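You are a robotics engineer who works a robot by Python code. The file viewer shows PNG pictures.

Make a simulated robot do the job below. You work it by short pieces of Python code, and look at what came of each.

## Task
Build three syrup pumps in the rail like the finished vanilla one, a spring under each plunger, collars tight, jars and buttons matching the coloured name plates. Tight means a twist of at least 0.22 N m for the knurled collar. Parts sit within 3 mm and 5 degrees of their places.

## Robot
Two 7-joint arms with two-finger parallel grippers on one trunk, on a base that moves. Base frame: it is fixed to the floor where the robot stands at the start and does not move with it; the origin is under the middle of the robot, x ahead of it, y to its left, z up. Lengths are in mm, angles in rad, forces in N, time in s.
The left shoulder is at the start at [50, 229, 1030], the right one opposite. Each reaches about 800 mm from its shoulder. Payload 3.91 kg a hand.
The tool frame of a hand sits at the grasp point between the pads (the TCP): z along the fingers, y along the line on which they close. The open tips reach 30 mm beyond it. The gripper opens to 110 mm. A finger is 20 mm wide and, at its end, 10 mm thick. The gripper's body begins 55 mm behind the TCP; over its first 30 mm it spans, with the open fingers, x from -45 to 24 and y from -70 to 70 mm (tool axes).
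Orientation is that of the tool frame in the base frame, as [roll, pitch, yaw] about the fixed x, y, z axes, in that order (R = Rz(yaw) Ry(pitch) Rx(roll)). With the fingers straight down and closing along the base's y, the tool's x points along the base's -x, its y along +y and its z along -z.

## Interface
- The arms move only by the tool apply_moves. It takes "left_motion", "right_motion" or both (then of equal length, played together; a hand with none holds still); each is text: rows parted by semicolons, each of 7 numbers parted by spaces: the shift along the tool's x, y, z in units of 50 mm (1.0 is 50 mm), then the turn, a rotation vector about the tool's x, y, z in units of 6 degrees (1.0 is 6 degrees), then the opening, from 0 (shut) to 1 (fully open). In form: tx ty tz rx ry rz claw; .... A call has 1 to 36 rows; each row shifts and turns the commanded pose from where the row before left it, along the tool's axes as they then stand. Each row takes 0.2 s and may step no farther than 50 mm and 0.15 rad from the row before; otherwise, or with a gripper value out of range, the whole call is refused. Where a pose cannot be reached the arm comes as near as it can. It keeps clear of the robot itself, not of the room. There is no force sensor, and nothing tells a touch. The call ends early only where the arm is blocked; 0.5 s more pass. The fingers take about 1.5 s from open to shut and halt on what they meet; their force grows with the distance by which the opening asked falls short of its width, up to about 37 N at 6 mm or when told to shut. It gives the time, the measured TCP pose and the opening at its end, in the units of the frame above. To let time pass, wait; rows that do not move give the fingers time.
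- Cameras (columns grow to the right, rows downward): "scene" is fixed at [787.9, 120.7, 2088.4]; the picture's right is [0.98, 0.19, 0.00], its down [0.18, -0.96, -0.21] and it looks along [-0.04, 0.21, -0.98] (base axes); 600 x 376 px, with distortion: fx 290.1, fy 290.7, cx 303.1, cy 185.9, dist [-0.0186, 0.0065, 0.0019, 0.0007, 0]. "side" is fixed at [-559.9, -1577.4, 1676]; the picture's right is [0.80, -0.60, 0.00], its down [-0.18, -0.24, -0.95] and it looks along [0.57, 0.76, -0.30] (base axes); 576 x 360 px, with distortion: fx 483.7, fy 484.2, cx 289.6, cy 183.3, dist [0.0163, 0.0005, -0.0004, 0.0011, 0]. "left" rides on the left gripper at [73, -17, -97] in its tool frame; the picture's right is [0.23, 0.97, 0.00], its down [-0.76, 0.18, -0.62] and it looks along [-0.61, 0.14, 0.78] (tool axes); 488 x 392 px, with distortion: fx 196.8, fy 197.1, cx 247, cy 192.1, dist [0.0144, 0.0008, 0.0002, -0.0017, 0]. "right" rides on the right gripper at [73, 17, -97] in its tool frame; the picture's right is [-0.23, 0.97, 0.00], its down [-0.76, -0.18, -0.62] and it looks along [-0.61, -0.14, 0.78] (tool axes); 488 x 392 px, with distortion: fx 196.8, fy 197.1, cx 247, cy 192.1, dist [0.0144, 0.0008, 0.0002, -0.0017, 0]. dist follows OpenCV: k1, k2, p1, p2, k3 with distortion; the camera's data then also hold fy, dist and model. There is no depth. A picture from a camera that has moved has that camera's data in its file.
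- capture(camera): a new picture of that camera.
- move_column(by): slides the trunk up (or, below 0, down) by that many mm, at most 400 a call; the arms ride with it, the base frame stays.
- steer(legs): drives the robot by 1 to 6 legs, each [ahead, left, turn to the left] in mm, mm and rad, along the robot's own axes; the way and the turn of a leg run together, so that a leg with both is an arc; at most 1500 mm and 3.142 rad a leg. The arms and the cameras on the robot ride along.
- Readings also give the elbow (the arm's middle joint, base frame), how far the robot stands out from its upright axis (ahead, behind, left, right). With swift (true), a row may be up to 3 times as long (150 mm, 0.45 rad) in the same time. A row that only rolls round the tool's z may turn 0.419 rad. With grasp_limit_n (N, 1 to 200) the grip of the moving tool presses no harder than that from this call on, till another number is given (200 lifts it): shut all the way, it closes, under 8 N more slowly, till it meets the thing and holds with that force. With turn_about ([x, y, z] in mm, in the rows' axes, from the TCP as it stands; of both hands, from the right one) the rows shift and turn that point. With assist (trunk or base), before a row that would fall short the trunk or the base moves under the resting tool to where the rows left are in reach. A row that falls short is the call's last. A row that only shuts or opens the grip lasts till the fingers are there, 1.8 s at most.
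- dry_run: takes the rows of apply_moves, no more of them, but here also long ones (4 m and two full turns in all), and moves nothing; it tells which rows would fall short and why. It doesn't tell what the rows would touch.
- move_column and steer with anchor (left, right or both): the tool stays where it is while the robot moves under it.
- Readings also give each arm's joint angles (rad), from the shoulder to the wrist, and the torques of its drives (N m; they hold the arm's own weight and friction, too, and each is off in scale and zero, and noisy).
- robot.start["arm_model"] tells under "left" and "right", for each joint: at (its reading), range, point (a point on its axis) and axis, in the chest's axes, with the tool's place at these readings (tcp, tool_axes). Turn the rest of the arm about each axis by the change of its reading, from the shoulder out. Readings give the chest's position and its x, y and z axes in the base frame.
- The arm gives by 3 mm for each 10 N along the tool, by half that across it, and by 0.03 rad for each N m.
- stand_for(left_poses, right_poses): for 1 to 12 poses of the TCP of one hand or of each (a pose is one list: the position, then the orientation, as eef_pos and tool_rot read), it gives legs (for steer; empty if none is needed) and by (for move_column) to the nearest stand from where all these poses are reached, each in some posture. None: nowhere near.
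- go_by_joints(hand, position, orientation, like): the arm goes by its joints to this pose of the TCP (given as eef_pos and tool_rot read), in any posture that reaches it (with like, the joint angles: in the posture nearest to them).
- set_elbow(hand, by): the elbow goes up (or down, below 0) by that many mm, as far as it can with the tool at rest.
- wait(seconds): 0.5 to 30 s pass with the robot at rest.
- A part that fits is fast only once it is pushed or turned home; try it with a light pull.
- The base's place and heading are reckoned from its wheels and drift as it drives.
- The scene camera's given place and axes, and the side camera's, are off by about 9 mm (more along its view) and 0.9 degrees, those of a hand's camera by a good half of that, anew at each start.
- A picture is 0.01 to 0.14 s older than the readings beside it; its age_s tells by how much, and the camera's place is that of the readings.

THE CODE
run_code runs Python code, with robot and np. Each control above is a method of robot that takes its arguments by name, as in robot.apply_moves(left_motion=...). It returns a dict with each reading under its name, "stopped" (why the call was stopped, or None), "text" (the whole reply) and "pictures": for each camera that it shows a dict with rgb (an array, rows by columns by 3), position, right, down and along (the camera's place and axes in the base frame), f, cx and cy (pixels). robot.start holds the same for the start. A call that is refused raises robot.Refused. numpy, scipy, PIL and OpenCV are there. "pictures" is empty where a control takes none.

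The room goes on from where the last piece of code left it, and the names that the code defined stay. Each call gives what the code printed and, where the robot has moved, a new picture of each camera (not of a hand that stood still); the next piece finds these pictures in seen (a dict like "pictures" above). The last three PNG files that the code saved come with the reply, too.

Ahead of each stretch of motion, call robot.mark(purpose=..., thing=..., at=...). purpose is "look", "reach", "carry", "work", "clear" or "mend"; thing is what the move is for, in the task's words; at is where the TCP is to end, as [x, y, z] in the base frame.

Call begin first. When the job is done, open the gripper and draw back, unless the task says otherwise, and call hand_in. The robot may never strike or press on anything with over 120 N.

Request:
begin()

```text
The code runs in /workdir/runs/start0.
time: 0.0
left_eef_pos: [366.0, 259.0, 1070.7]
left_tool_rot: [-3.141, 0.001, -3.14]
left_opening: 110.1
left_joint angles: [-0.246, 2.379, 0.641, 1.881, 2.389, -1.552, 0.674]
left_joint torques: [7.21, 4.68, 4.24, -3.41, 0.08, -0.03, 0.02]
left_elbow: [120.3, 433.7, 1254.0]
right_eef_pos: [415.9, -27.9, 1053.6]
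right_tool_rot: [-3.14, 0.001, -3.141]
right_opening: 110.0
right_joint angles: [1.815, 0.253, -1.192, 1.527, -1.33, 2.011, -1.766]
right_joint torques: [13.7, -0.68, 7.06, -0.98, 0.06, -0.11, -0.16]
right_elbow: [342.3, -289.5, 1112.7]
trunk travel left (down, up): [-250.0, 253.0]
robot x, y, heading: [1.7, 0.6, -0.0]
stands out: [461.0, 295.0, 509.0, 355.0]
chest position: [0.4, 0.7, 1030.0]
chest axes: [[1.0, 0.0, 0.0], [0.0, 1.0, 0.0], [0.0, 0.0, 1.0]]
at 0 s; pictures: scene, right, left, side
```

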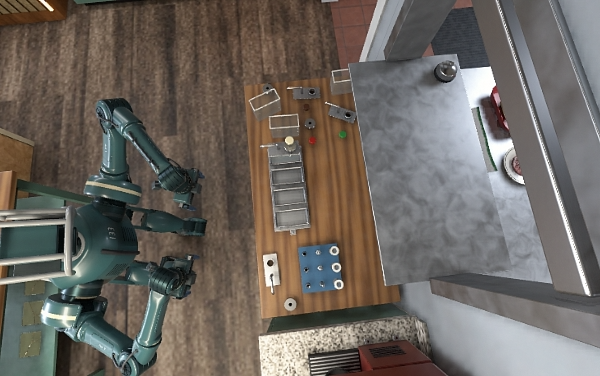

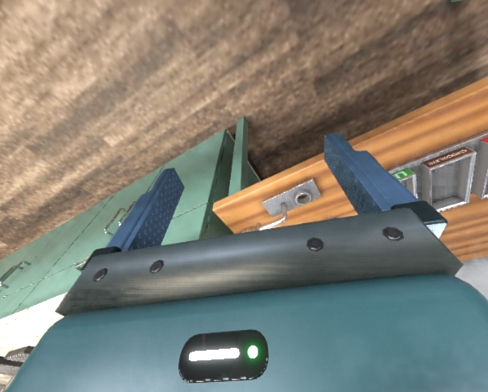

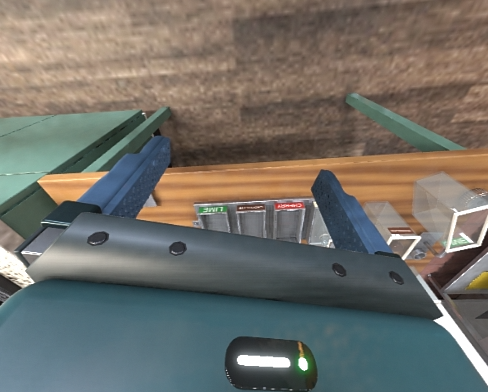

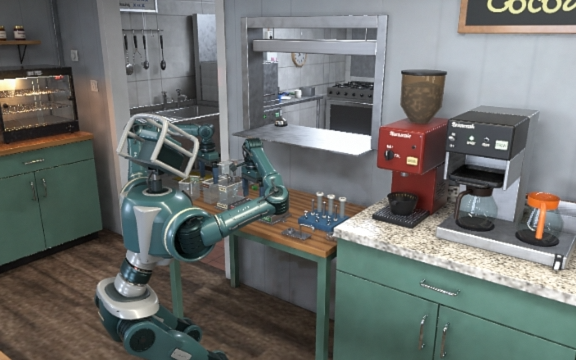

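```python
import cv2, os
from PIL import Image
print(os.getcwd())
print(robot.start.keys())
print({k:(v if k!='rgb' else v.shape) for k,v in robot.start['pictures']['scene'].items()})
print(robot.start['arm_model'])
def save(name, img, box=None, s=4):
    if box is not None:
        x0,y0,x1,y1=box
        img=img[y0:y1,x0:x1]
    im=cv2.resize(img,None,fx=s,fy=s,interpolation=cv2.INTER_CUBIC)
    Image.fromarray(im).save(name)
P=robot.start['pictures']
save('a.png',P['scene']['rgb'],(230,55,410,335),5)
save('b.png',P['side']['rgb'],(150,130,370,270),6)
save('c.png',P['left']['rgb'],(150,150,488,300),4)
```

```text
/workdir/runs/start0
dict_keys(['stopped', 'text', 'time', 'left_eef_pos', 'left_tool_rot', 'left_opening', 'left_joint angles', 'left_joint torques', 'left_elbow', 'right_eef_pos', 'right_tool_rot', 'right_opening', 'right_joint angles', 'right_joint torques', 'right_elbow', 'trunk travel left (down, up)', 'robot x, y, heading', 'stands out', 'chest position', 'chest axes', 'pictures', 'arm_model'])
{'position': array([ 787.9,  120.7, 2088.4]), 'right': array([0.9825, 0.1865, 0.    ]), 'down': array([ 0.1822, -0.9599, -0.2131]), 'along': array([-0.0397,  0.2093, -0.977 ]), 'f': 290.1, 'cx': 303.1, 'cy': 185.9, 'fy': 290.7, 'dist': array([-0.0186,  0.0065,  0.0019,  0.0007,  0.    ]), 'model': 'radial', 'age_s': 0.094, 'rgb': (376, 600, 3)}
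{'left': {'at': [-0.24679, 2.37923, 0.64071, 1.88094, 2.38901, -1.55073, 0.67317], 'range': [[-1.15192, 2.96706], [-0.40143, 2.56563], [-2.56563, 2.56563], [0.03491, 2.51327], [-2.86234, 2.86234], [-2.00713, 2.00713], [-3.00197, 3.00197]], 'point': [[50.0, 164.6, 0.0], [50.0, 229.0, 0.0], [66.4, 293.2, 65.2], [122.3, 434.4, 221.5], [206.2, 385.2, 234.2], [365.8, 258.2, 230.3], [365.8, 258.2, 175.3]], 'axis': [[0.0, -1.0, 0.0], [0.9697, 0.0, -0.2443], [-0.1767, -0.6906, -0.7013], [0.4443, 0.5798, -0.6829], [-0.7824, 0.6224, 0.0194], [-0.6225, -0.7826, -0.0006], [-0.0009, -0.0001, 1.0]], 'slides': [False, False, False, False, False, False, False], 'tcp': [366.0, 258.2, 40.3], 'tool_axes': [[-1.0, -0.0011, -0.0009], [-0.0011, 1.0, 0.0001], [0.0009, 0.0001, -1.0]]}, 'right': {'at': [1.81462, 0.25255, -1.19241, 1.52786, -1.33012, 2.00992, -1.76627], 'range': [[-1.15192, 2.96706], [-0.40143, 2.56563], [-2.56563, 2.56563], [0.03491, 2.51327], [-2.86234, 2.86234], [-2.00713, 2.00713], [-3.00197, 3.00197]], 'point': [[50.0, -164.6, 0.0], [50.0, -229.0, 0.0], [137.4, -252.2, 21.7], [344.0, -288.4, 80.7], [379.6, -208.9, 125.8], [415.6, -27.7, 212.3], [415.6, -27.8, 157.3]], 'axis': [[0.0, -1.0, 0.0], [0.2413, 0.0, -0.9704], [0.9397, -0.2498, 0.2337], [-0.3138, -0.3577, 0.8795], [0.1763, 0.8883, 0.4241], [-0.9809, 0.1946, 0.0002], [-0.0004, -0.0012, -1.0]], 'slides': [False, False, False, False, False, False, False], 'tcp': [415.5, -27.9, 22.3], 'tool_axes': [[-1.0, 0.0003, 0.0004], [0.0003, 1.0, -0.0012], [-0.0004, -0.0012, -1.0]]}}
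at 0 s; pictures: a.png, b.png, c.png
```

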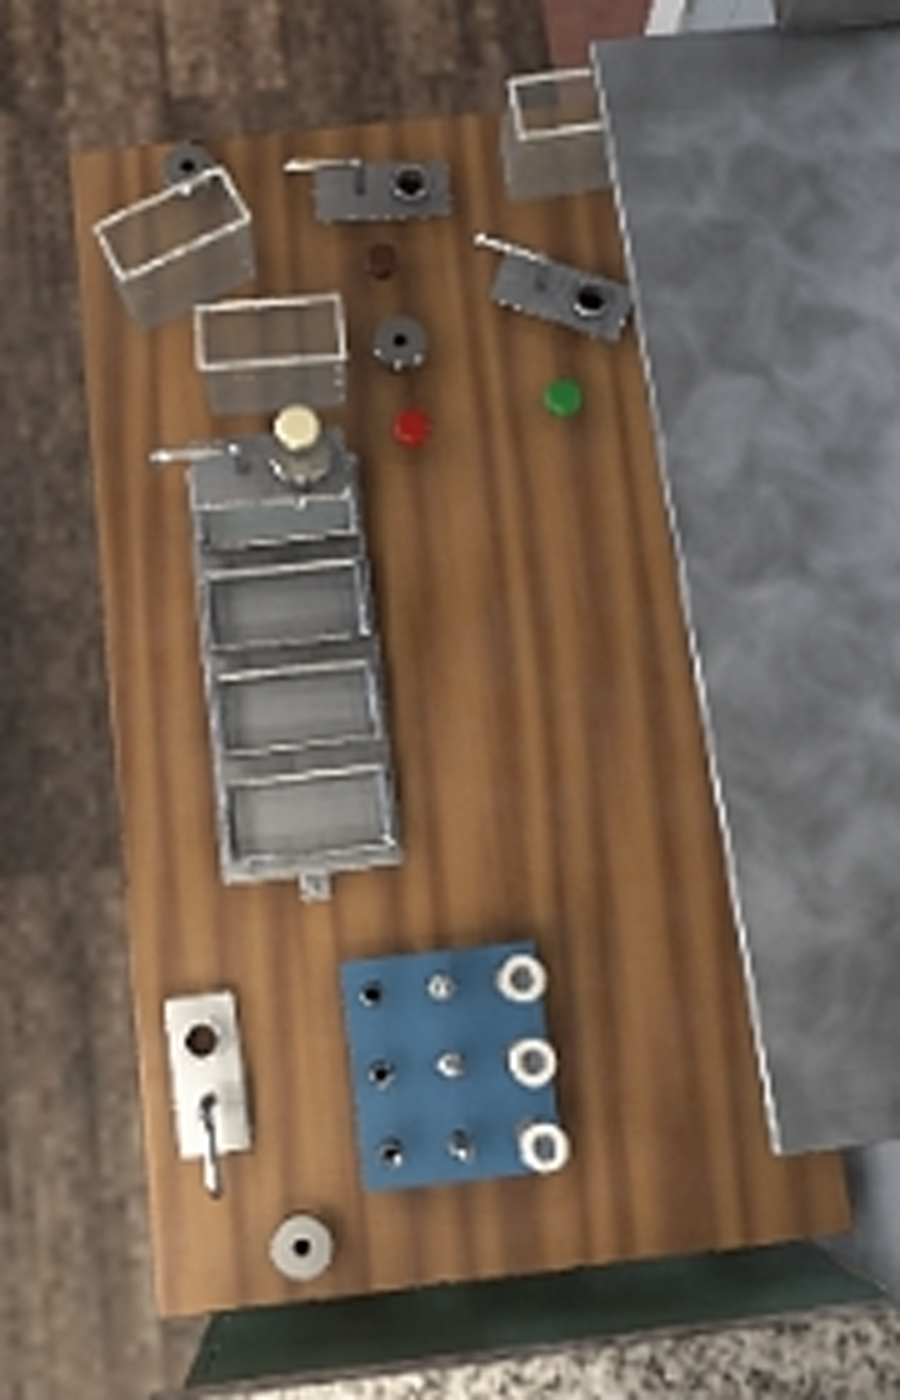

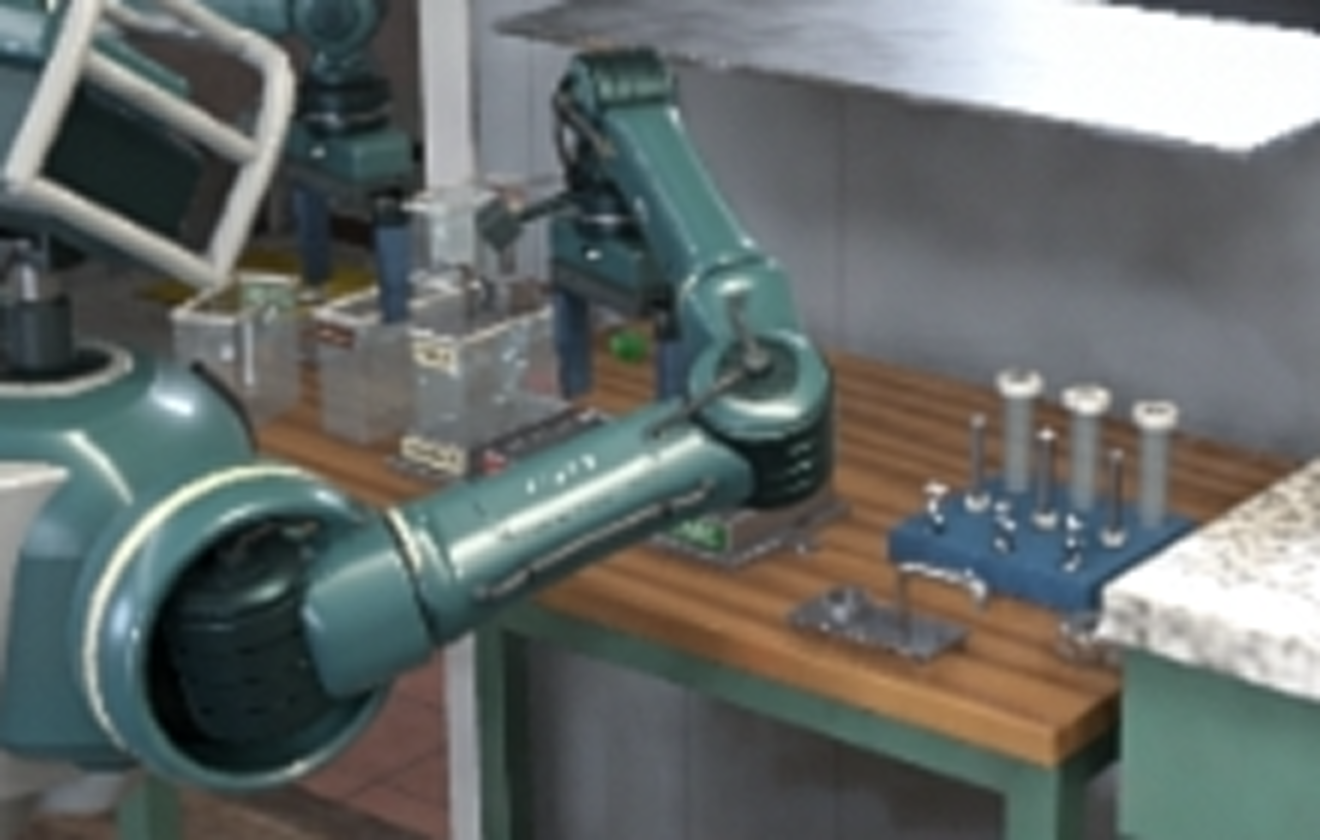

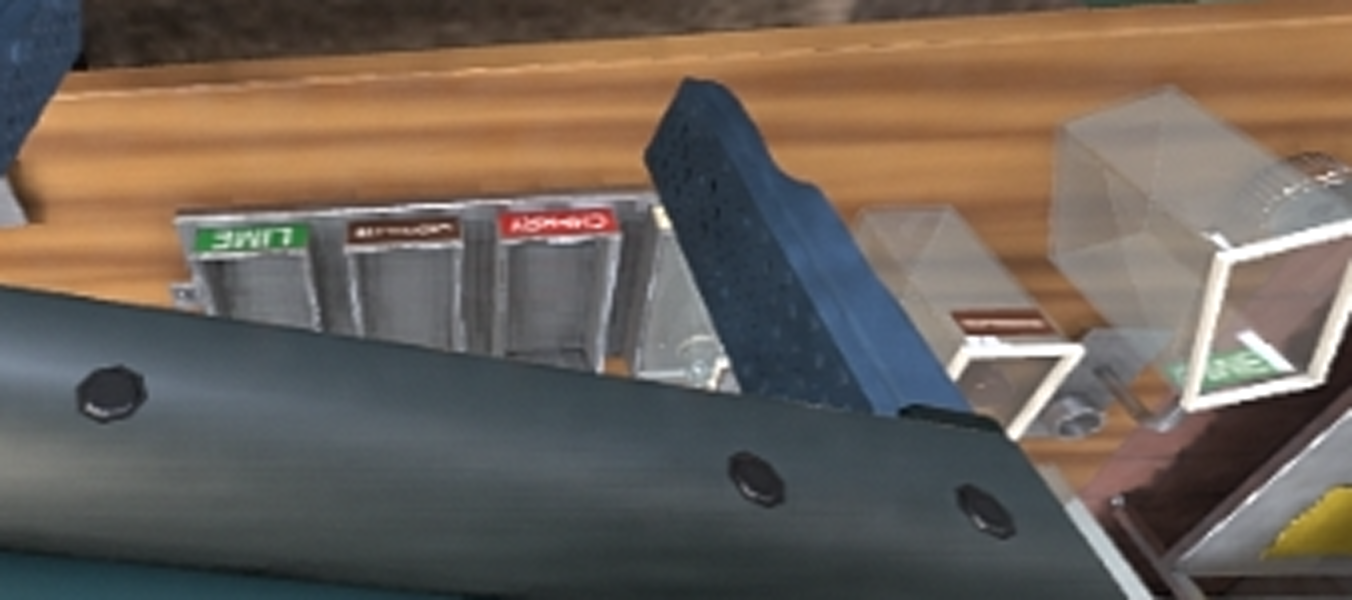

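```python
from scipy.spatial.transform import Rotation as Rot
from scipy.optimize import least_squares
np.set_printoptions(precision=1,suppress=True,linewidth=160)
def camK(c):
    return np.array([[c['f'],0,c['cx']],[0,c.get('fy',c['f']),c['cy']],[0,0,1.]]), np.array(c.get('dist',np.zeros(5)),float)
def camR(c):
    M=np.array([c['right'],c['down'],c['along']],float).T
    U,_,Vt=np.linalg.svd(M); return U@Vt
def ray(c,uv):
    K,d=camK(c)
    p=cv2.undistortPoints(np.array(uv,float).reshape(-1,1,2),K,d).reshape(-1,2)
    v=np.c_[p,np.ones(len(p))]@camR(c).T
    v/=np.linalg.norm(v,axis=1)[:,None]
    return v[0] if np.ndim(uv)==1 else v
def proj(c,X):
    K,d=camK(c)
    Xc=(np.array(X,float).reshape(-1,3)-c['position'])@camR(c)
    p,_=cv2.projectPoints(Xc,np.zeros(3),np.zeros(3),K,d)
    p=p.reshape(-1,2)
    return p[0] if np.ndim(X)==1 else p
def onz(c,uv,z):
    v=ray(c,uv); o=np.array(c['position'])
    t=(z-o[2])/v[...,2]
    return o+v*(t[...,None] if np.ndim(t) else t)
def tri(obs):
    A=np.zeros((3,3));b=np.zeros(3)
    for c,uv in obs:
        v=ray(c,uv);M=np.eye(3)-np.outer(v,v);A+=M;b+=M@c['position']
    X=np.linalg.solve(A,b)
    return X,[np.round(proj(c,X)-uv,1).tolist() for c,uv in obs]
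def avg(cam,n=8):
    ims=[robot.capture(camera=cam)['pictures'][cam] for i in range(n)]
    c=dict(ims[-1]); c['rgb']=np.mean([i['rgb'].astype(float) for i in ims],0).round().astype(np.uint8)
    return c
r=robot.capture(camera='scene'); print(r.keys(), r['text'])
S0=avg('scene'); D0=avg('side'); L0=avg('left'); R0=avg('right')
def sa(x,y): return ((x+.5)/5-.5+230,(y+.5)/5-.5+55)
def sb(x,y): return ((x+.5)/6-.5+150,(y+.5)/6-.5+130)
print('table corner',tri([(S0,sa(160,1315)),(D0,sb(1058,735))]))
print('cyl1',tri([(S0,sa(521,978)),(D0,sb(1018,378))]))
print('cyl2',tri([(S0,sa(531,1062)),(D0,sb(1086,394))]))
print('cyl3',tri([(S0,sa(544,1147)),(D0,sb(1155,410))]))
print('green',tri([(S0,sa(563,397)),(D0,sb(628,340))]))
print('shelf',tri([(S0,sa(777,1150)),(D0,sb(1245,150))]))
print('shelf',tri([(S0,sa(593,47)),(D0,sb(495,25))]))
print('plunger',tri([(S0,sa(440,986)),(D0,sb(977,415))]))
print('spring',tri([(S0,sa(371,992)),(D0,sb(935,487))]))
print('vanilla btn',tri([(S0,sa(296,426)),(D0,sb(447,195))]))
save('a.png',S0['rgb'],(235,60,365,180),9)
save('b.png',D0['rgb'],(165,140,275,220),12)
save('c.png',D0['rgb'],(260,180,360,255),12)
```

```text
dict_keys(['stopped', 'text', 'taken', 'pictures']) taken
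table corner (array([ 668.1, -185.9,  784.4]), [[-0.1, -0.2], [0.2, -0.0]])
cyl1 (array([906.1, 141.7, 910.7]), [[-0.4, -0.5], [0.5, -0.0]])
cyl2 (array([924.8,  79.5, 910.3]), [[-0.4, -0.4], [0.4, -0.0]])
cyl3 (array([944.8,  19. , 909.6]), [[-0.4, -0.5], [0.5, -0.1]])
green (array([867.5, 675.3, 811.1]), [[-0.4, -0.5], [0.5, 0.1]])
shelf (array([1071.2,   60.6, 1094.5]), [[-0.2, -0.2], [0.2, -0.0]])
shelf (array([ 827.5,  841.7, 1096.2]), [[-0.3, -0.4], [0.3, 0.1]])
plunger (array([845.8, 122.8, 896.6]), [[-0.2, -0.2], [0.3, -0.0]])
spring (array([792.1, 107.7, 851.5]), [[-0.3, -0.3], [0.4, 0.0]])
vanilla btn (array([ 630.8,  539.9, 1015.7]), [[-5.0, -5.4], [5.4, 1.5]])
at 0 s; pictures: a.png, b.png, c.png
```

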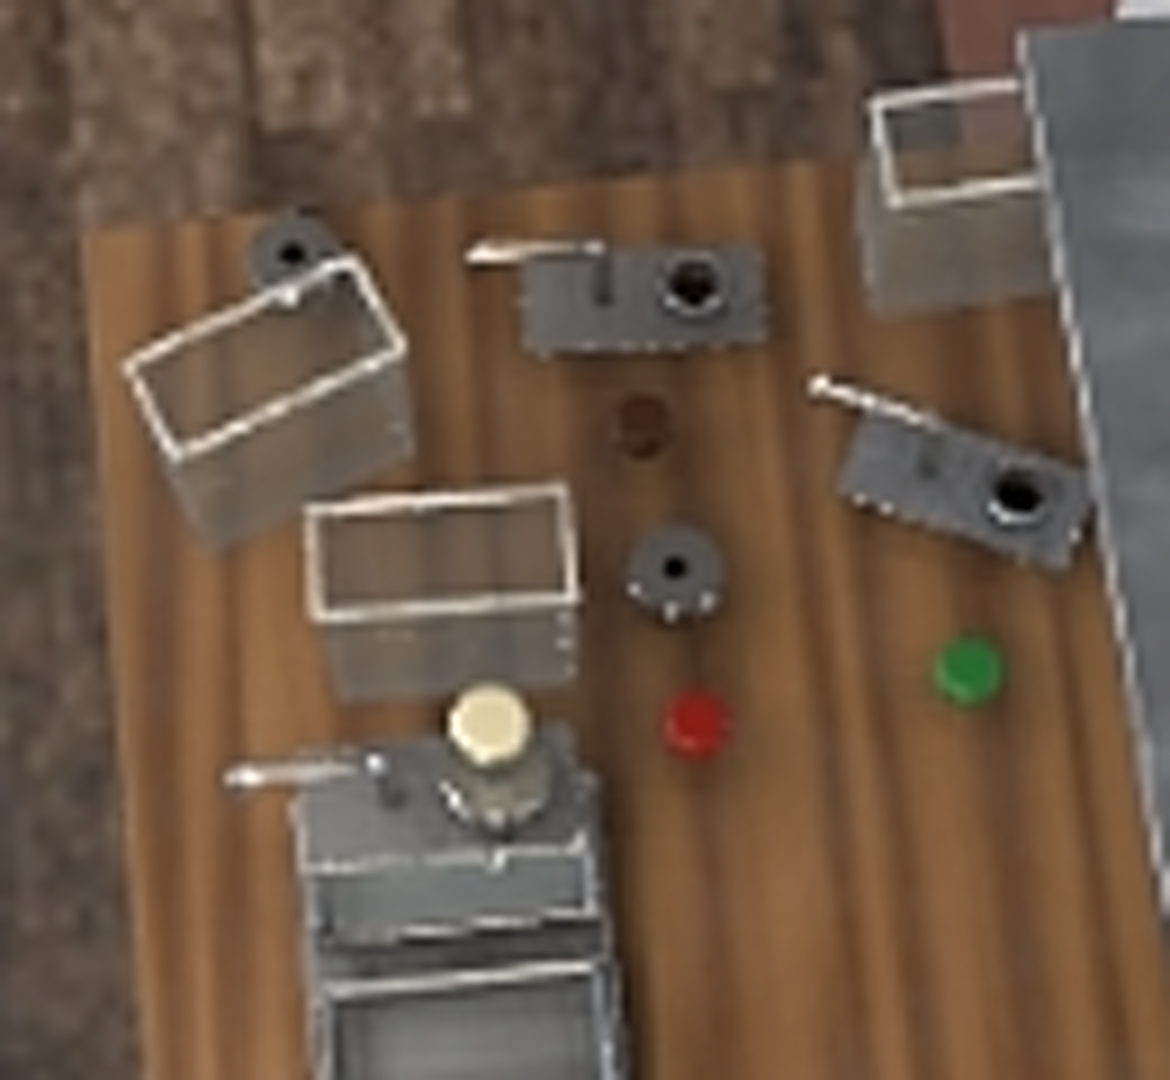

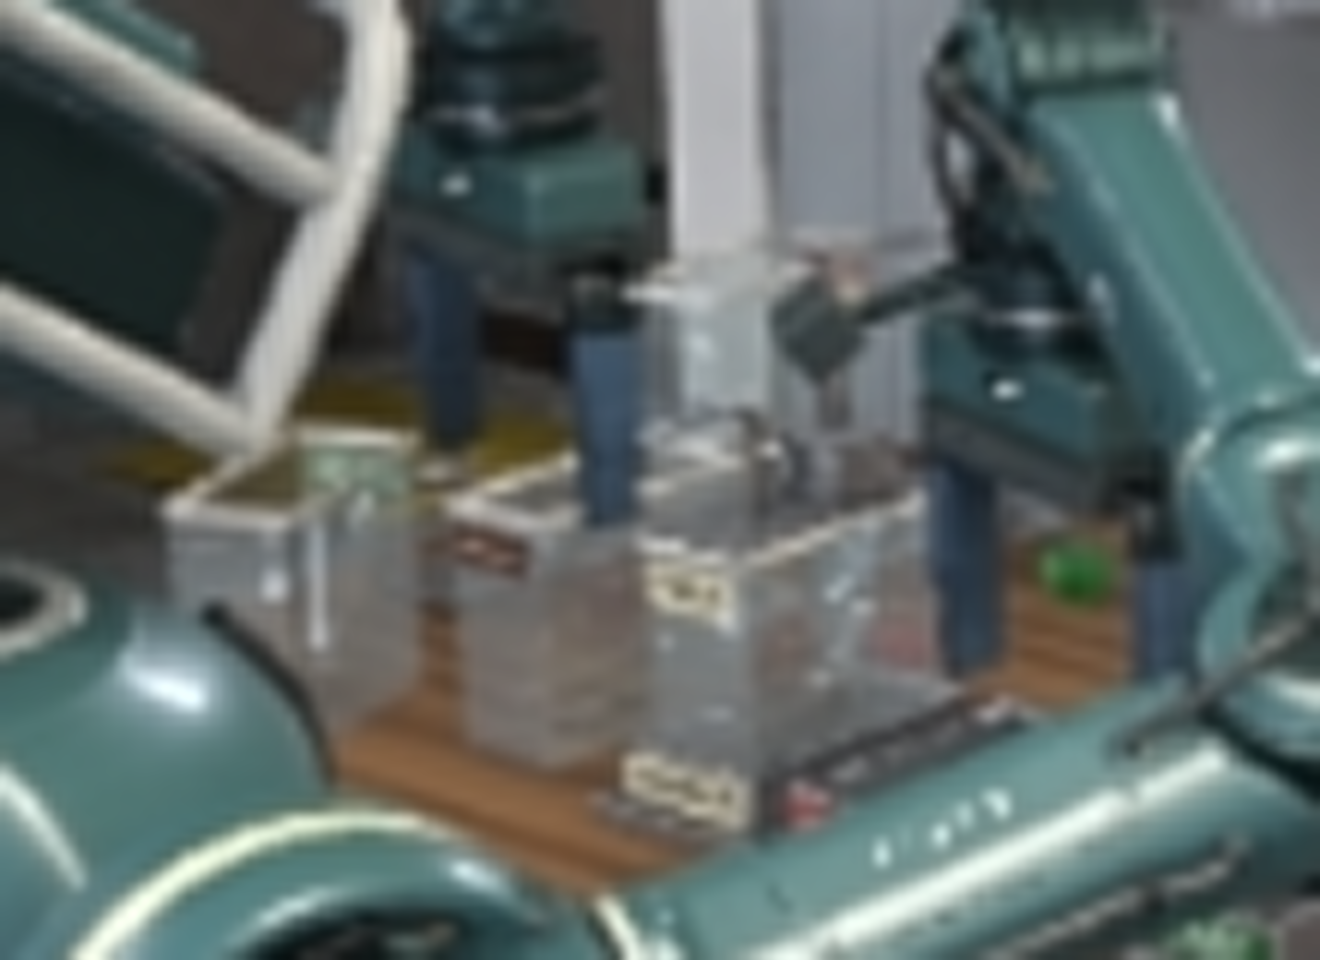

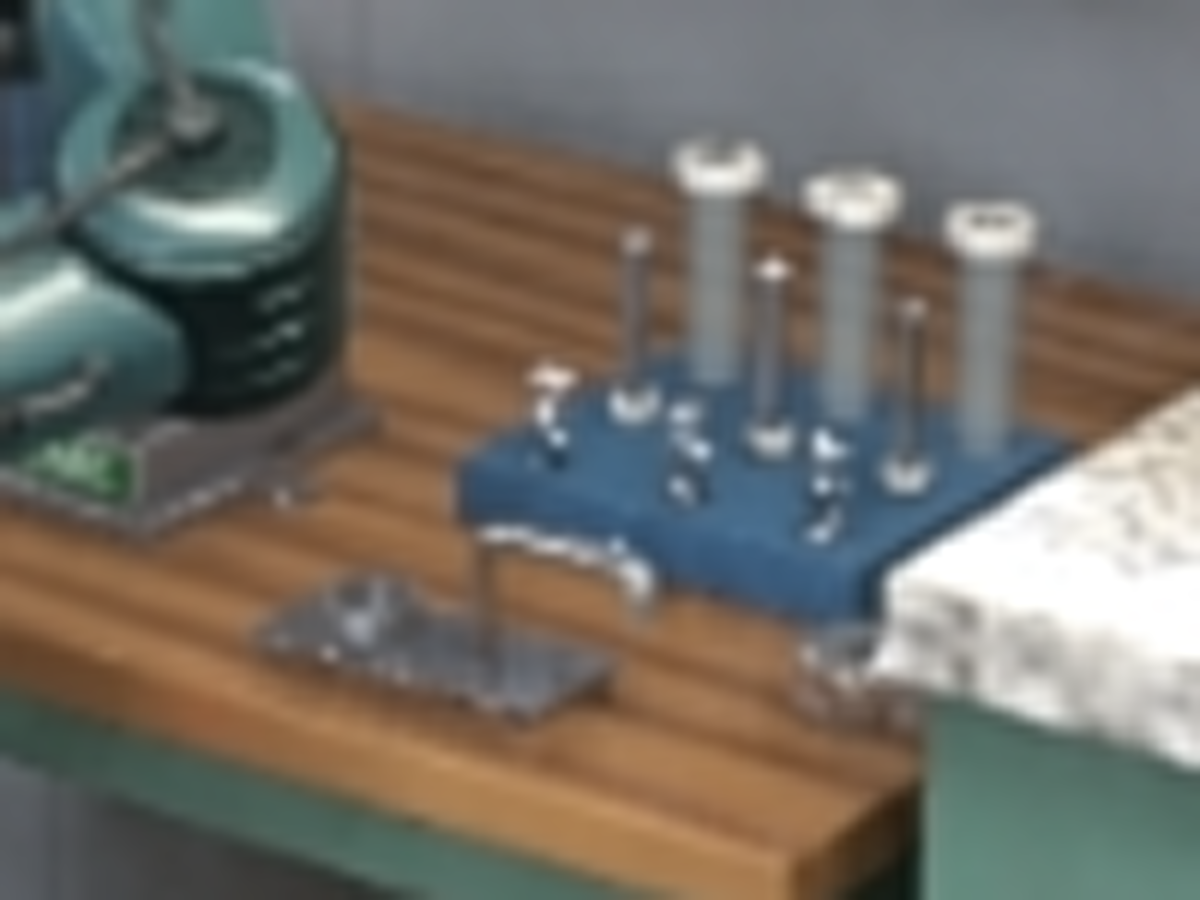

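```python
def ortho(c,z,x0,x1,y0,y1,res=1.0,grid=50,name=None):
    # picture: up = +x, left = +y
    xs=np.arange(x1,x0,-res); ys=np.arange(y1,y0,-res)
    Y,X=np.meshgrid(ys,xs)
    Pt=np.stack([X,Y,np.full_like(X,z,dtype=float)],-1).reshape(-1,3)
    uv=proj(c,Pt).reshape(len(xs),len(ys),2).astype(np.float32)
    im=cv2.remap(c['rgb'],uv[...,0],uv[...,1],cv2.INTER_CUBIC)
    if grid:
        ov=im.copy()
        for x in np.arange(np.ceil(x0/grid)*grid,x1,grid):
            r=int(round((x1-x)/res)); cv2.line(ov,(0,r),(im.shape[1],r),(255,255,0),1); cv2.putText(im,'%d'%x,(2,r-2),0,0.4,(255,255,0),1)
        for y in np.arange(np.ceil(y0/grid)*grid,y1,grid):
            q=int(round((y1-y)/res)); cv2.line(ov,(q,0),(q,im.shape[0]),(255,255,0),1); cv2.putText(im,'%d'%y,(q+2,12),0,0.4,(255,255,0),1)
        im=cv2.addWeighted(im,0.75,ov,0.25,0)
    if name: Image.fromarray(im).save(name)
    return im
ortho(S0,787,300,1300,-250,1000,0.8,name='a.png')
for n,p,z in [('corner FR',(160,1315),785),('corner FL',(72,152),785),('corner BR',(852,1227),785),('rail FR',(224,882),790),('rail BR',(404,862),790),
  ('lidR hole',(200,1040),805),('lid A hole',(410,182),805),('lid B hole',(590,300),805),('colR',(301,1247),810),('colM',(400,340),810),('colL',(187,165),810),
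  ('red',(411,427),808),('brown',(381,260),808),('green',(563,397),808),('van btn',(296,426),1000)]:
    print(n,onz(S0,sa(*p),z))
def sc(x,y): return ((x+.5)/9-.5+235,(y+.5)/9-.5+60)
def sd(x,y): return ((x+.5)/12-.5+165,(y+.5)/12-.5+140)
print(tri([(S0,sc(315,615)),(D0,sd(535,525))]),tri([(S0,sc(311,512)),(D0,sd(448,505))]))
print(tri([(S0,sc(178,455)),(D0,sd(288,520))]),tri([(S0,sc(130,370)),(D0,sd(168,508))]))
print(tri([(S0,sc(305,865)),(D0,sd(748,560))]))
```

```text
corner FR [ 668.8 -186.3  785. ]
corner FL [348.3 851.5 785. ]
corner BR [1231.1   -8.9  785. ]
rail FR [648.2 174.7 790. ]
rail BR [801.7 221.7 790. ]
lidR hole [657.2  39.3 805. ]
lid A hole [688.  869.5 805. ]
lid B hole [880.1 778.8 805. ]
colR [ 774.8 -107.   810. ]
colM [709.  701.8 810. ]
colL [470.8 844.3 810. ]
red [734.9 618.4 808. ]
brown [675.8 780.8 808. ]
green [870.1 674.6 808. ]
van btn [ 652.7  527.6 1000. ]
(array([544.6, 602.9, 908.1]), [[-0.6, -0.7], [0.7, 0.2]]) (array([530.4, 656.6, 906.1]), [[-0.7, -0.7], [0.8, 0.3]])
(array([460.7, 672.6, 908.5]), [[-0.5, -0.6], [0.6, 0.3]]) (array([425.3, 714.1, 909.1]), [[-0.9, -1.0], [1.0, 0.4]])
(array([572.5, 471.4, 922.3]), [[-0.0, -0.0], [0.1, 0.0]])
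at 0 s; pictures: a.png
```

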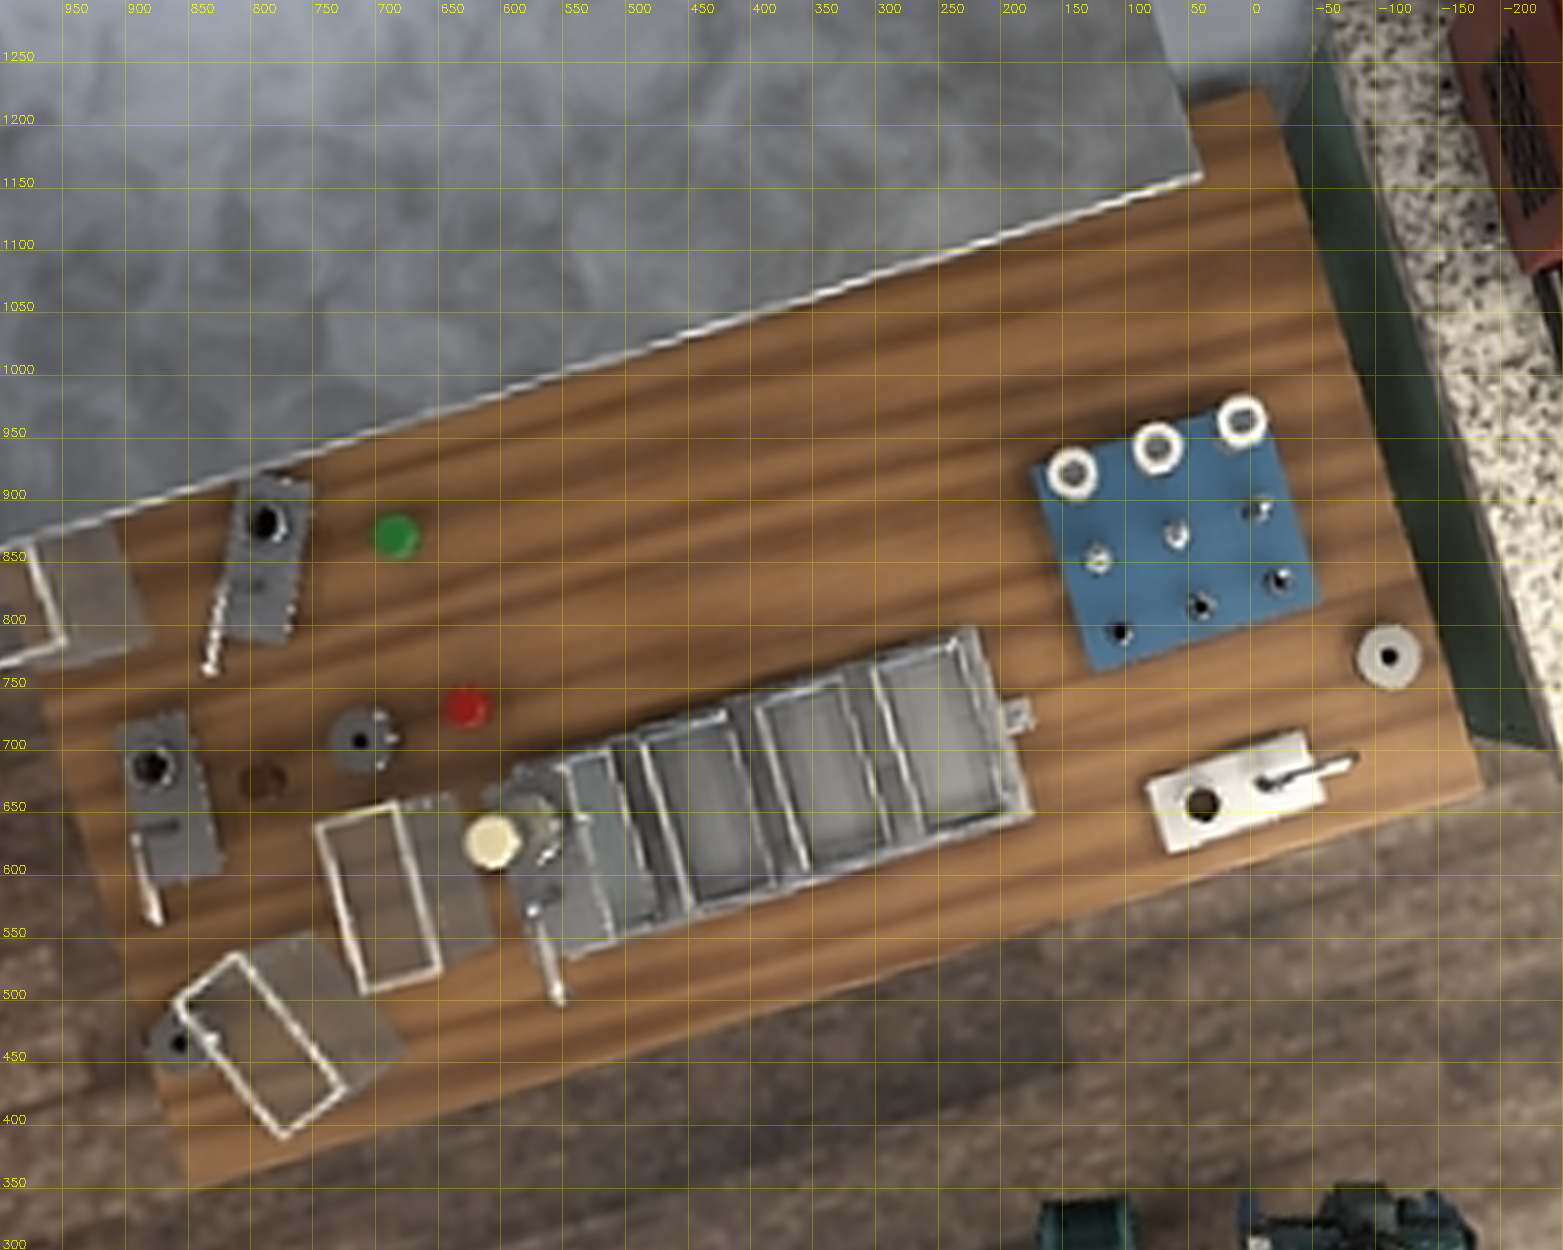

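```python
save('a.png',D0['rgb'],(60,100,380,360),4)
save('b.png',S0['rgb'],(0,80,300,376),4)
save('c.png',R0['rgb'],(150,80,488,280),4)
th=np.radians(17.16)
def toT(p): 
    p=np.array(p,float); return np.array([p[0]*np.cos(th)+p[1]*np.sin(th),-p[0]*np.sin(th)+p[1]*np.cos(th),p[2]])
for n,p in dict(FR=(668.8,-186.3,785),FL=(348.3,851.5,785),shelf=(1071,60.6,1095),cyl1=(906,142,910),cyl3=(945,19,910),lidR=(657,39,805),lidA=(688,869,805),lidB=(880,779,805),colR=(775,-107,810),colM=(709,702,810),colL=(471,844,810),green=(870,675,808),red=(735,618,808),brown=(676,781,808),van=(653,528,1000),railFR=(648,175,790),railBR=(802,222,790)).items(): print(n,toT(p))
print(toT(onz(S0,sc(893,205),908)),toT(onz(S0,sc(875,103),908)))
```

```text
FR [ 584.1 -375.3  785. ]
FL [584.  710.8 785. ]
shelf [1041.2 -258.1 1095. ]
cyl1 [ 907.6 -131.6  910. ]
cyl3 [ 908.5 -260.7  910. ]
lidR [ 639.3 -156.6  805. ]
lidA [913.8 627.3 805. ]
lidB [1070.7  484.7  805. ]
colR [ 708.9 -330.9  810. ]
colM [884.6 461.6 810. ]
colL [699.  667.5 810. ]
green [1030.4  388.3  808. ]
red [884.6 373.6 808. ]
brown [876.3 546.8 808. ]
van [ 779.7  311.8 1000. ]
railFR [670.8 -24.  790. ]
railBR [831.8 -24.5 790. ]
[1008.9  600.1  908. ] [1007.6  658.5  908. ]
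at 0 s; pictures: a.png, b.png, c.png
```

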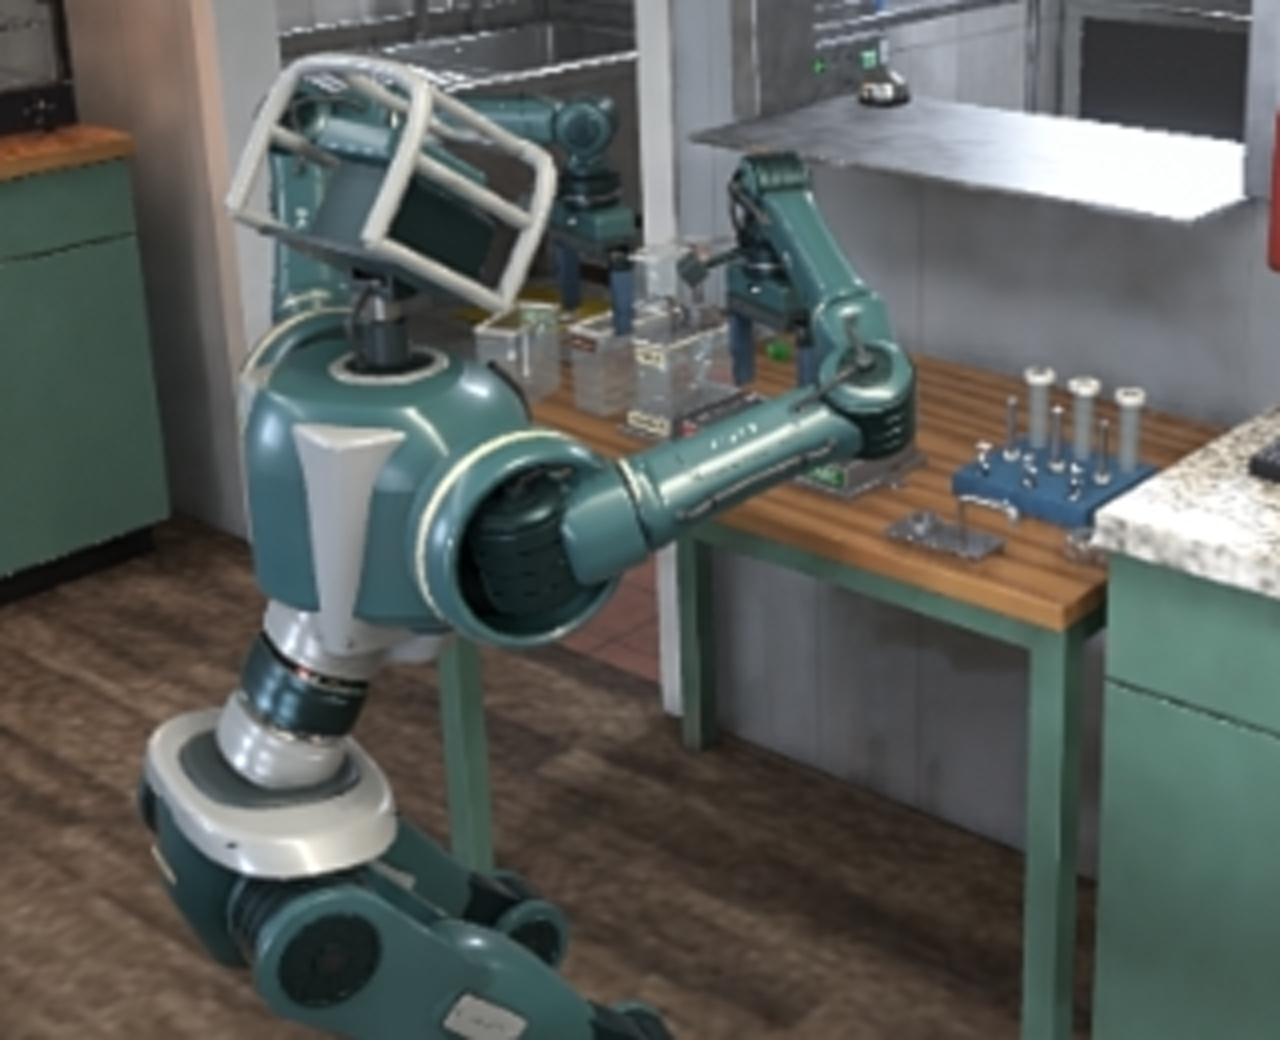

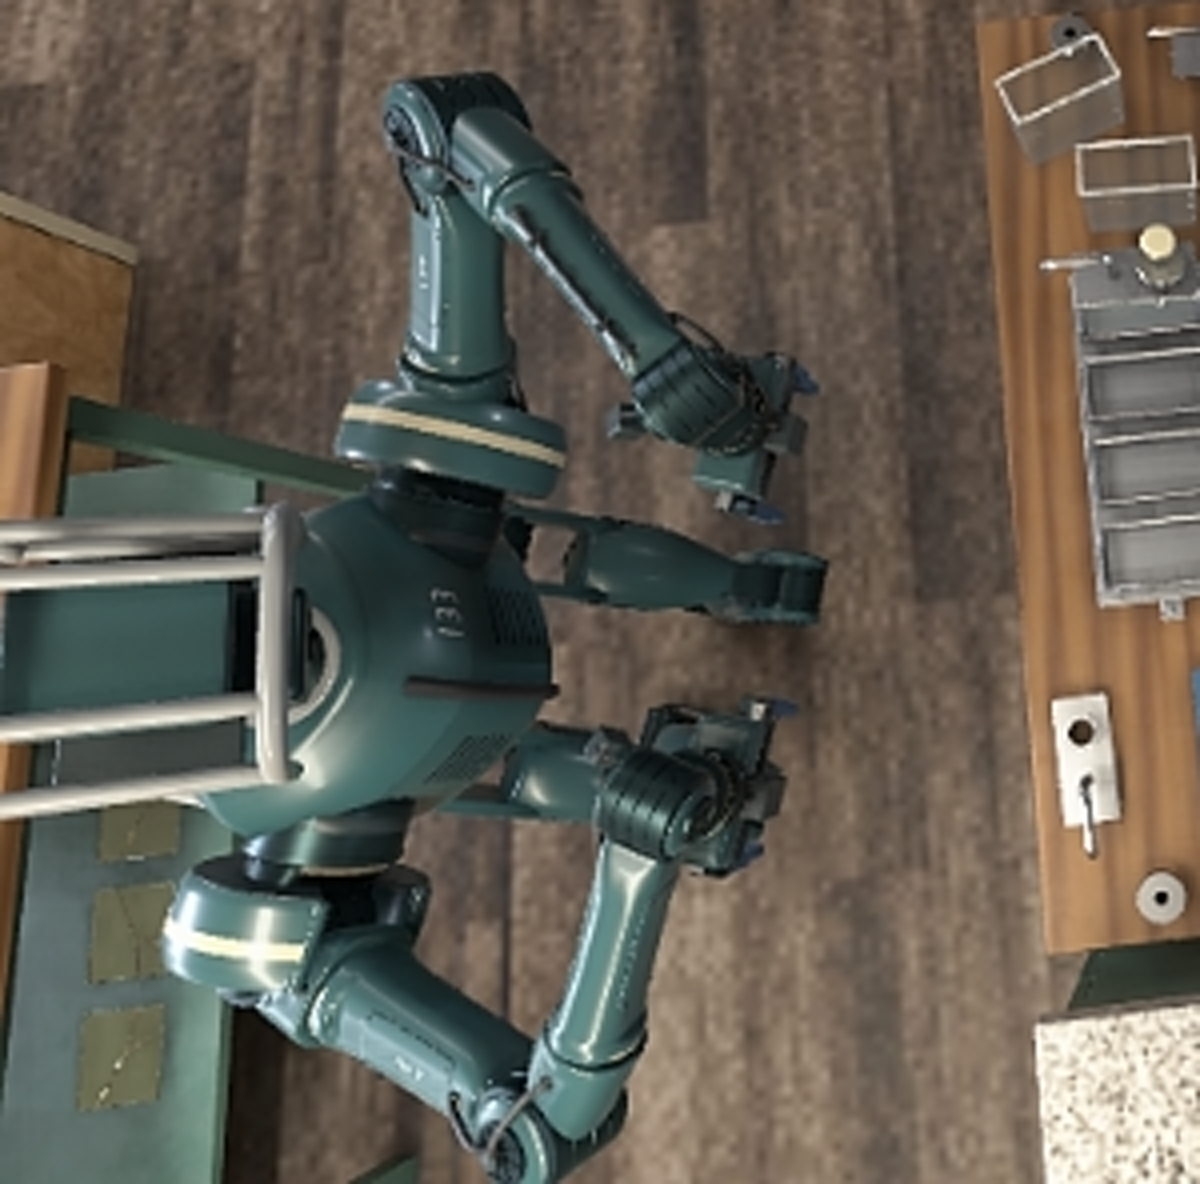

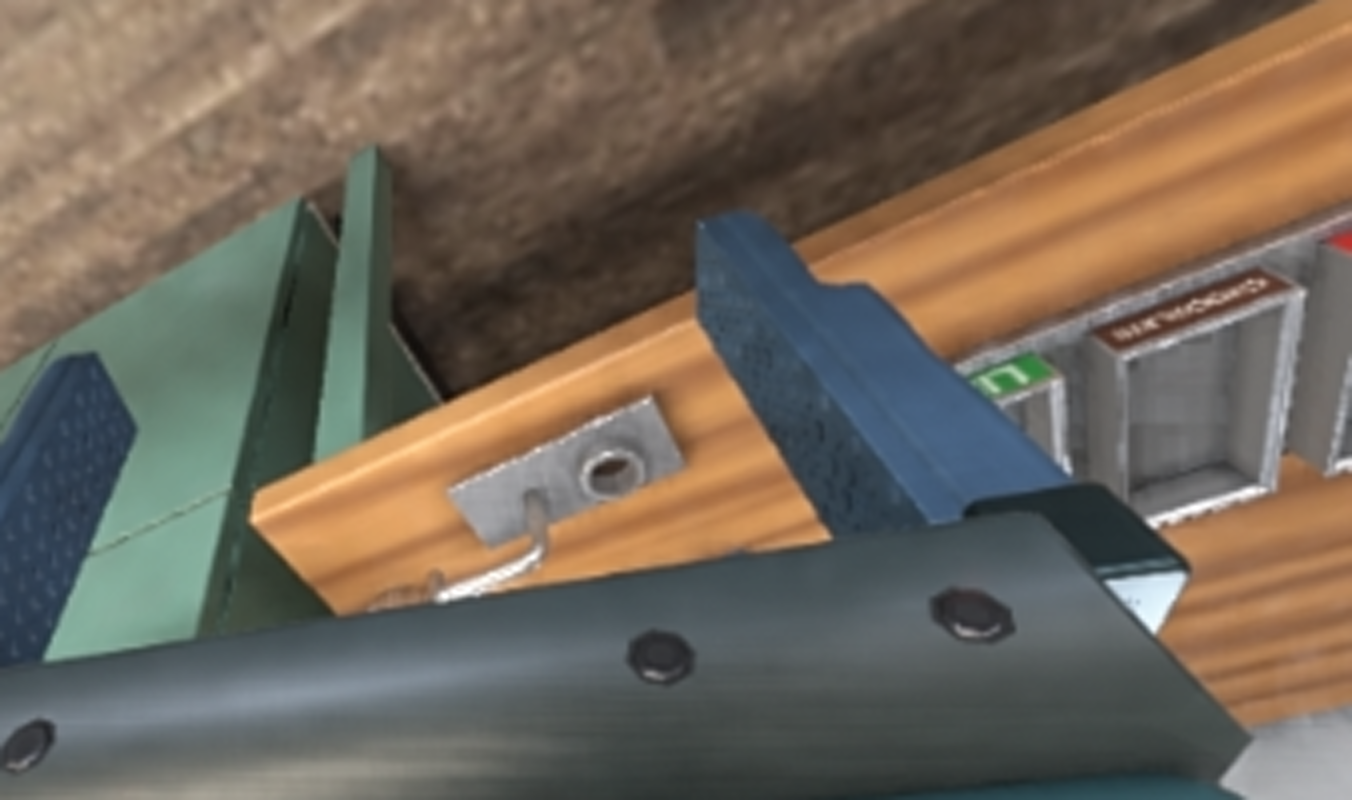

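```python
AM=robot.start['arm_model']
def fk(h,q,pts=False):
    m=AM[h]; Rm=np.eye(3); t=np.zeros(3); Ps=[]
    for i in range(7):
        a=np.array(m['axis'][i]); a=a/np.linalg.norm(a); p=np.array(m['point'][i])
        Ps.append(Rm@p+t)
        Ri=Rot.from_rotvec(a*(q[i]-m['at'][i])).as_matrix()
        t=Rm@(p-Ri@p)+t; Rm=Rm@Ri
    A=np.array(m['tool_axes']).T; U,_,Vt=np.linalg.svd(A); A=U@Vt
    o=(Rm@np.array(m['tcp'])+t, Rm@A)
    return o+(np.array(Ps),) if pts else o
def Rz(a): return Rot.from_euler('z',a,degrees=True).as_matrix()
def Ry(a): return Rot.from_euler('y',a,degrees=True).as_matrix()
def Rx(a): return Rot.from_euler('x',a,degrees=True).as_matrix()
DOWN=np.diag([-1.,1,-1])
def RT(yaw=0,tilt=0):
    # table frame; tilt>0: fingers point toward the tool's -x side (away from camera side)
    return Rz(yaw)@Ry(-tilt)@DOWN
def ik(h,p,Rm,q0,w=0.02):
    lo,hi=np.array(AM[h]['range']).T
    def f(q):
        a,B=fk(h,q); return np.r_[(a-p)/100,Rot.from_matrix(B@Rm.T).as_rotvec()*2,w*(q-q0)]
    s=least_squares(f,np.clip(q0,lo+.03,hi-.03),bounds=(lo+.02,hi-.02),max_nfev=60)
    return s.x,np.linalg.norm(s.fun[:3])*100,np.degrees(np.linalg.norm(s.fun[3:6])/2)
rng=np.random.default_rng(0)
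def ikall(h,p,Rm,n=14):
    lo,hi=np.array(AM[h]['range']).T; out=[]
    for i in range(n):
        q,e,ea=ik(h,p,Rm,rng.uniform(lo,hi)*0.8,w=0.003)
        if e<1 and ea<0.5: out.append(q)
    return out
chest=np.array([400,200,1180.])
np.set_printoptions(precision=2)
def tryp(n,h,p,Rm,q0=None):
    q0=np.array(AM[h]['at']) if q0 is None else q0
    q,e,ea=ik(h,np.array(p)-chest,Rm,q0); print(n,q,'err %.1f %.1f'%(e,ea),'elbow',(fk(h,q,1)[2][3]+chest).round()); return q
q=tryp('choc',"left",(765,440,900),RT(0))
q=tryp('chocslot',"left",(750,120,905),RT(0),q)
q=tryp('lime',"left",(690,560,900),RT(30),q)
q1=tryp('limeslot',"left",(750,25,905),RT(-90),q);q1=tryp('limeslot',"left",(750,25,905),RT(-180),q1)
q1=tryp('limeslot',"left",(750,25,905),RT(90),q);q1=tryp('limeslot',"left",(750,25,905),RT(180),q1)
q=tryp('cherry',"left",(1050,630,890),RT(0,25),q)
for sgn in (1,-1):
    q1=tryp('cherryslot',"left",(770,215,1000),RT(sgn*90,25),q);q1=tryp('cherryslot',"left",(770,215,900),RT(sgn*179,25),q1)
q=tryp('lidB',"left",(1070,485,810),RT(-25,30),q)
q=tryp('lidA',"left",(913,627,810),RT(0,0),q)
for n,p in dict(lidR=(639,-157,810),cyl=(908,-260,920),slot=(780,215,1090),slot2=(780,25,1090),slot3=(780,25,960)).items(): tryp(n,'right',p,RT(0))
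```

```text
choc [-0.98  2.41  0.49  2.14  1.64 -0.8   1.14] err 0.0 0.0 elbow [ 657.  629. 1298.]
chocslot [-1.13  2.55  0.97  2.26  1.6  -0.66  1.56] err 143.6 24.3 elbow [ 695.  589. 1283.]
lime [-1.13  1.55  0.78  2.29  1.33 -1.32  1.26] err 0.0 0.0 elbow [ 462.  739. 1170.]
limeslot [-1.13  2.55  1.02  2.27  1.61 -0.57  0.03] err 213.7 31.8 elbow [ 695.  589. 1284.]
limeslot [-1.13  2.55  1.02  2.27  1.61 -0.57 -1.55] err 213.7 31.8 elbow [ 695.  589. 1284.]
limeslot [-1.13  2.55  1.02  2.23  1.75 -0.57  2.98] err 214.0 32.2 elbow [ 695.  589. 1284.]
limeslot [-1.13  2.55  0.69  2.25  2.84  0.02  2.98] err 203.5 53.0 elbow [ 695.  592. 1278.]
cherry [-1.13  2.55  0.19  1.22  2.6  -0.32 -0.09] err 42.3 4.3 elbow [ 693.  600. 1272.]
cherryslot [-1.13  2.55  1.22  2.14  1.78 -1.31  2.98] err 92.5 24.5 elbow [ 695.  587. 1287.]
cherryslot [-1.13  2.55  0.53  1.98  2.84 -0.51  2.98] err 94.1 44.5 elbow [ 695.  595. 1276.]
cherryslot [-1.13  2.55  1.06  2.12  1.87 -0.7  -0.23] err 15.6 2.8 elbow [ 695.  588. 1284.]
cherryslot [-1.13  2.55  0.86  2.06  2.14 -0.83 -2.03] err 96.5 20.0 elbow [ 695.  590. 1281.]
lidB [-1.13  2.55  0.31  1.5   2.36 -0.1  -0.2 ] err 118.5 5.1 elbow [ 693.  598. 1273.]
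lidA [-1.13  2.55  0.06  1.43  2.58 -0.49 -0.04] err 39.7 5.6 elbow [ 691.  602. 1271.]
lidR [ 1.12  1.57 -1.88  2.28 -2.13  1.02 -2.26] err 0.0 0.0 elbow [ 466. -339. 1165.]
cyl [ 1.34  1.08 -1.45  1.25 -1.65  1.46 -2.97] err 0.0 0.0 elbow [ 611. -292. 1145.]
slot [ 1.63  0.21 -1.32  1.75 -1.46  1.82 -1.58] err 0.0 0.0 elbow [ 756.  -75. 1203.]
slot2 [ 1.56  0.81 -1.22  2.06 -1.41  1.88 -1.87] err 0.0 0.0 elbow [ 677. -241. 1185.]
slot3 [ 1.36  0.86 -1.44  2.11 -1.7   1.62 -1.91] err 0.0 0.0 elbow [ 663. -252. 1138.]
at 0 s; pictures: none, as the robot has not moved
```

```python
for q in ikall('left',np.array([765,440,1000])-chest,RT(0),24): print(q,(fk('left',q,1)[2][3]+chest).round())
print()
qL=np.array([1.4,1.0,1.4,2.0,1.6,-1.6,1.5])
q=tryp('choc',"left",(765,440,900),RT(0),qL)
q=tryp('chocslot',"left",(750,120,905),RT(0),q)
q=tryp('lime',"left",(690,560,900),RT(30),qL)
q1=tryp('limeslot',"left",(750,25,905),RT(-90),q);q1=tryp('limeslot',"left",(750,25,905),RT(-180),q1)
q=tryp('cherry',"left",(1050,630,890),RT(0,25),qL)
for sgn in (-1,):
    q1=tryp('cherryslot',"left",(770,215,1000),RT(sgn*90,25),q);q1=tryp('cherryslot',"left",(770,215,900),RT(sgn*179,25),q1)
q=tryp('lidB',"left",(1070,485,810),RT(-25,30),qL)
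q=tryp('lidA',"left",(913,627,810),RT(0,0),qL)
```

```text
[ 1.26  1.07 -1.18  2.19 -1.62  1.75 -2.06] [ 610.  692. 1137.]
[ 1.55  1.1  -1.51  2.19 -1.55  1.61 -2.05] [ 608.  696. 1178.]
[ 1.62  1.1  -1.59  2.19  1.6  -1.58  1.09] [ 608.  696. 1187.]
[ 0.91  0.94 -0.75  2.19  1.4  -1.99  1.06] [ 612.  671. 1072.]
[ 1.09  1.02 -0.98  2.19  1.47 -1.85  1.08] [ 611.  685. 1109.]
[ 0.95  0.96 -0.8   2.19  1.41 -1.96  1.06] [ 612.  675. 1080.]
[ 0.91  0.94 -0.75  2.19  1.4  -1.99  1.06] [ 612.  671. 1072.]
[ 0.91  0.94 -0.75  2.19  1.4  -1.99  1.06] [ 612.  671. 1072.]
[ 2.04  1.05 -2.07  2.19  1.71 -1.37  1.07] [ 606.  689. 1248.]
[ 1.08  1.02 -0.96  2.19 -1.68  1.86 -2.06] [ 611.  684. 1106.]
[ 0.91  0.94 -0.75  2.19  1.4  -1.99  1.06] [ 612.  671. 1072.]

choc [ 0.45  0.77 -0.54  2.14  0.98 -1.98  0.84] err 0.0 0.0 elbow [566. 638. 981.]
chocslot [ 0.86 -0.06 -1.15  1.67  0.84 -1.99  1.41] err 0.0 0.0 elbow [690. 394. 986.]
lime [-0.23  0.98  0.18  2.29  1.07 -1.87  1.05] err 0.0 0.0 elbow [ 430.  689. 1012.]
limeslot [ 0.86 -0.37 -1.13  1.3   0.68 -1.93 -0.24] err 0.1 0.0 elbow [ 670.  300. 1003.]
limeslot [ 1.04 -0.31 -1.31  1.3   0.95 -1.8  -1.68] err 0.0 0.0 elbow [ 702.  316. 1038.]
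cherry [ 0.9   0.51 -0.26  0.88  0.59 -1.32 -0.15] err 0.1 0.0 elbow [ 676.  577. 1026.]
cherryslot [ 0.8   0.3  -0.74  2.07  1.16 -1.87 -0.27] err 0.0 0.0 elbow [676. 509. 982.]
cherryslot [ 0.95  0.2  -1.1   1.54  1.36 -1.99 -1.87] err 0.0 0.0 elbow [ 705.  472. 1008.]
lidB [ 0.83  0.29 -0.28  0.77  0.65 -1.1  -0.51] err 0.1 0.0 elbow [684. 512. 993.]
lidA [ 0.63  0.66 -0.36  1.14  0.73 -1.65 -0.  ] err 0.0 0.0 elbow [613. 613. 990.]
at 0 s; pictures: none, as the robot has not moved
```

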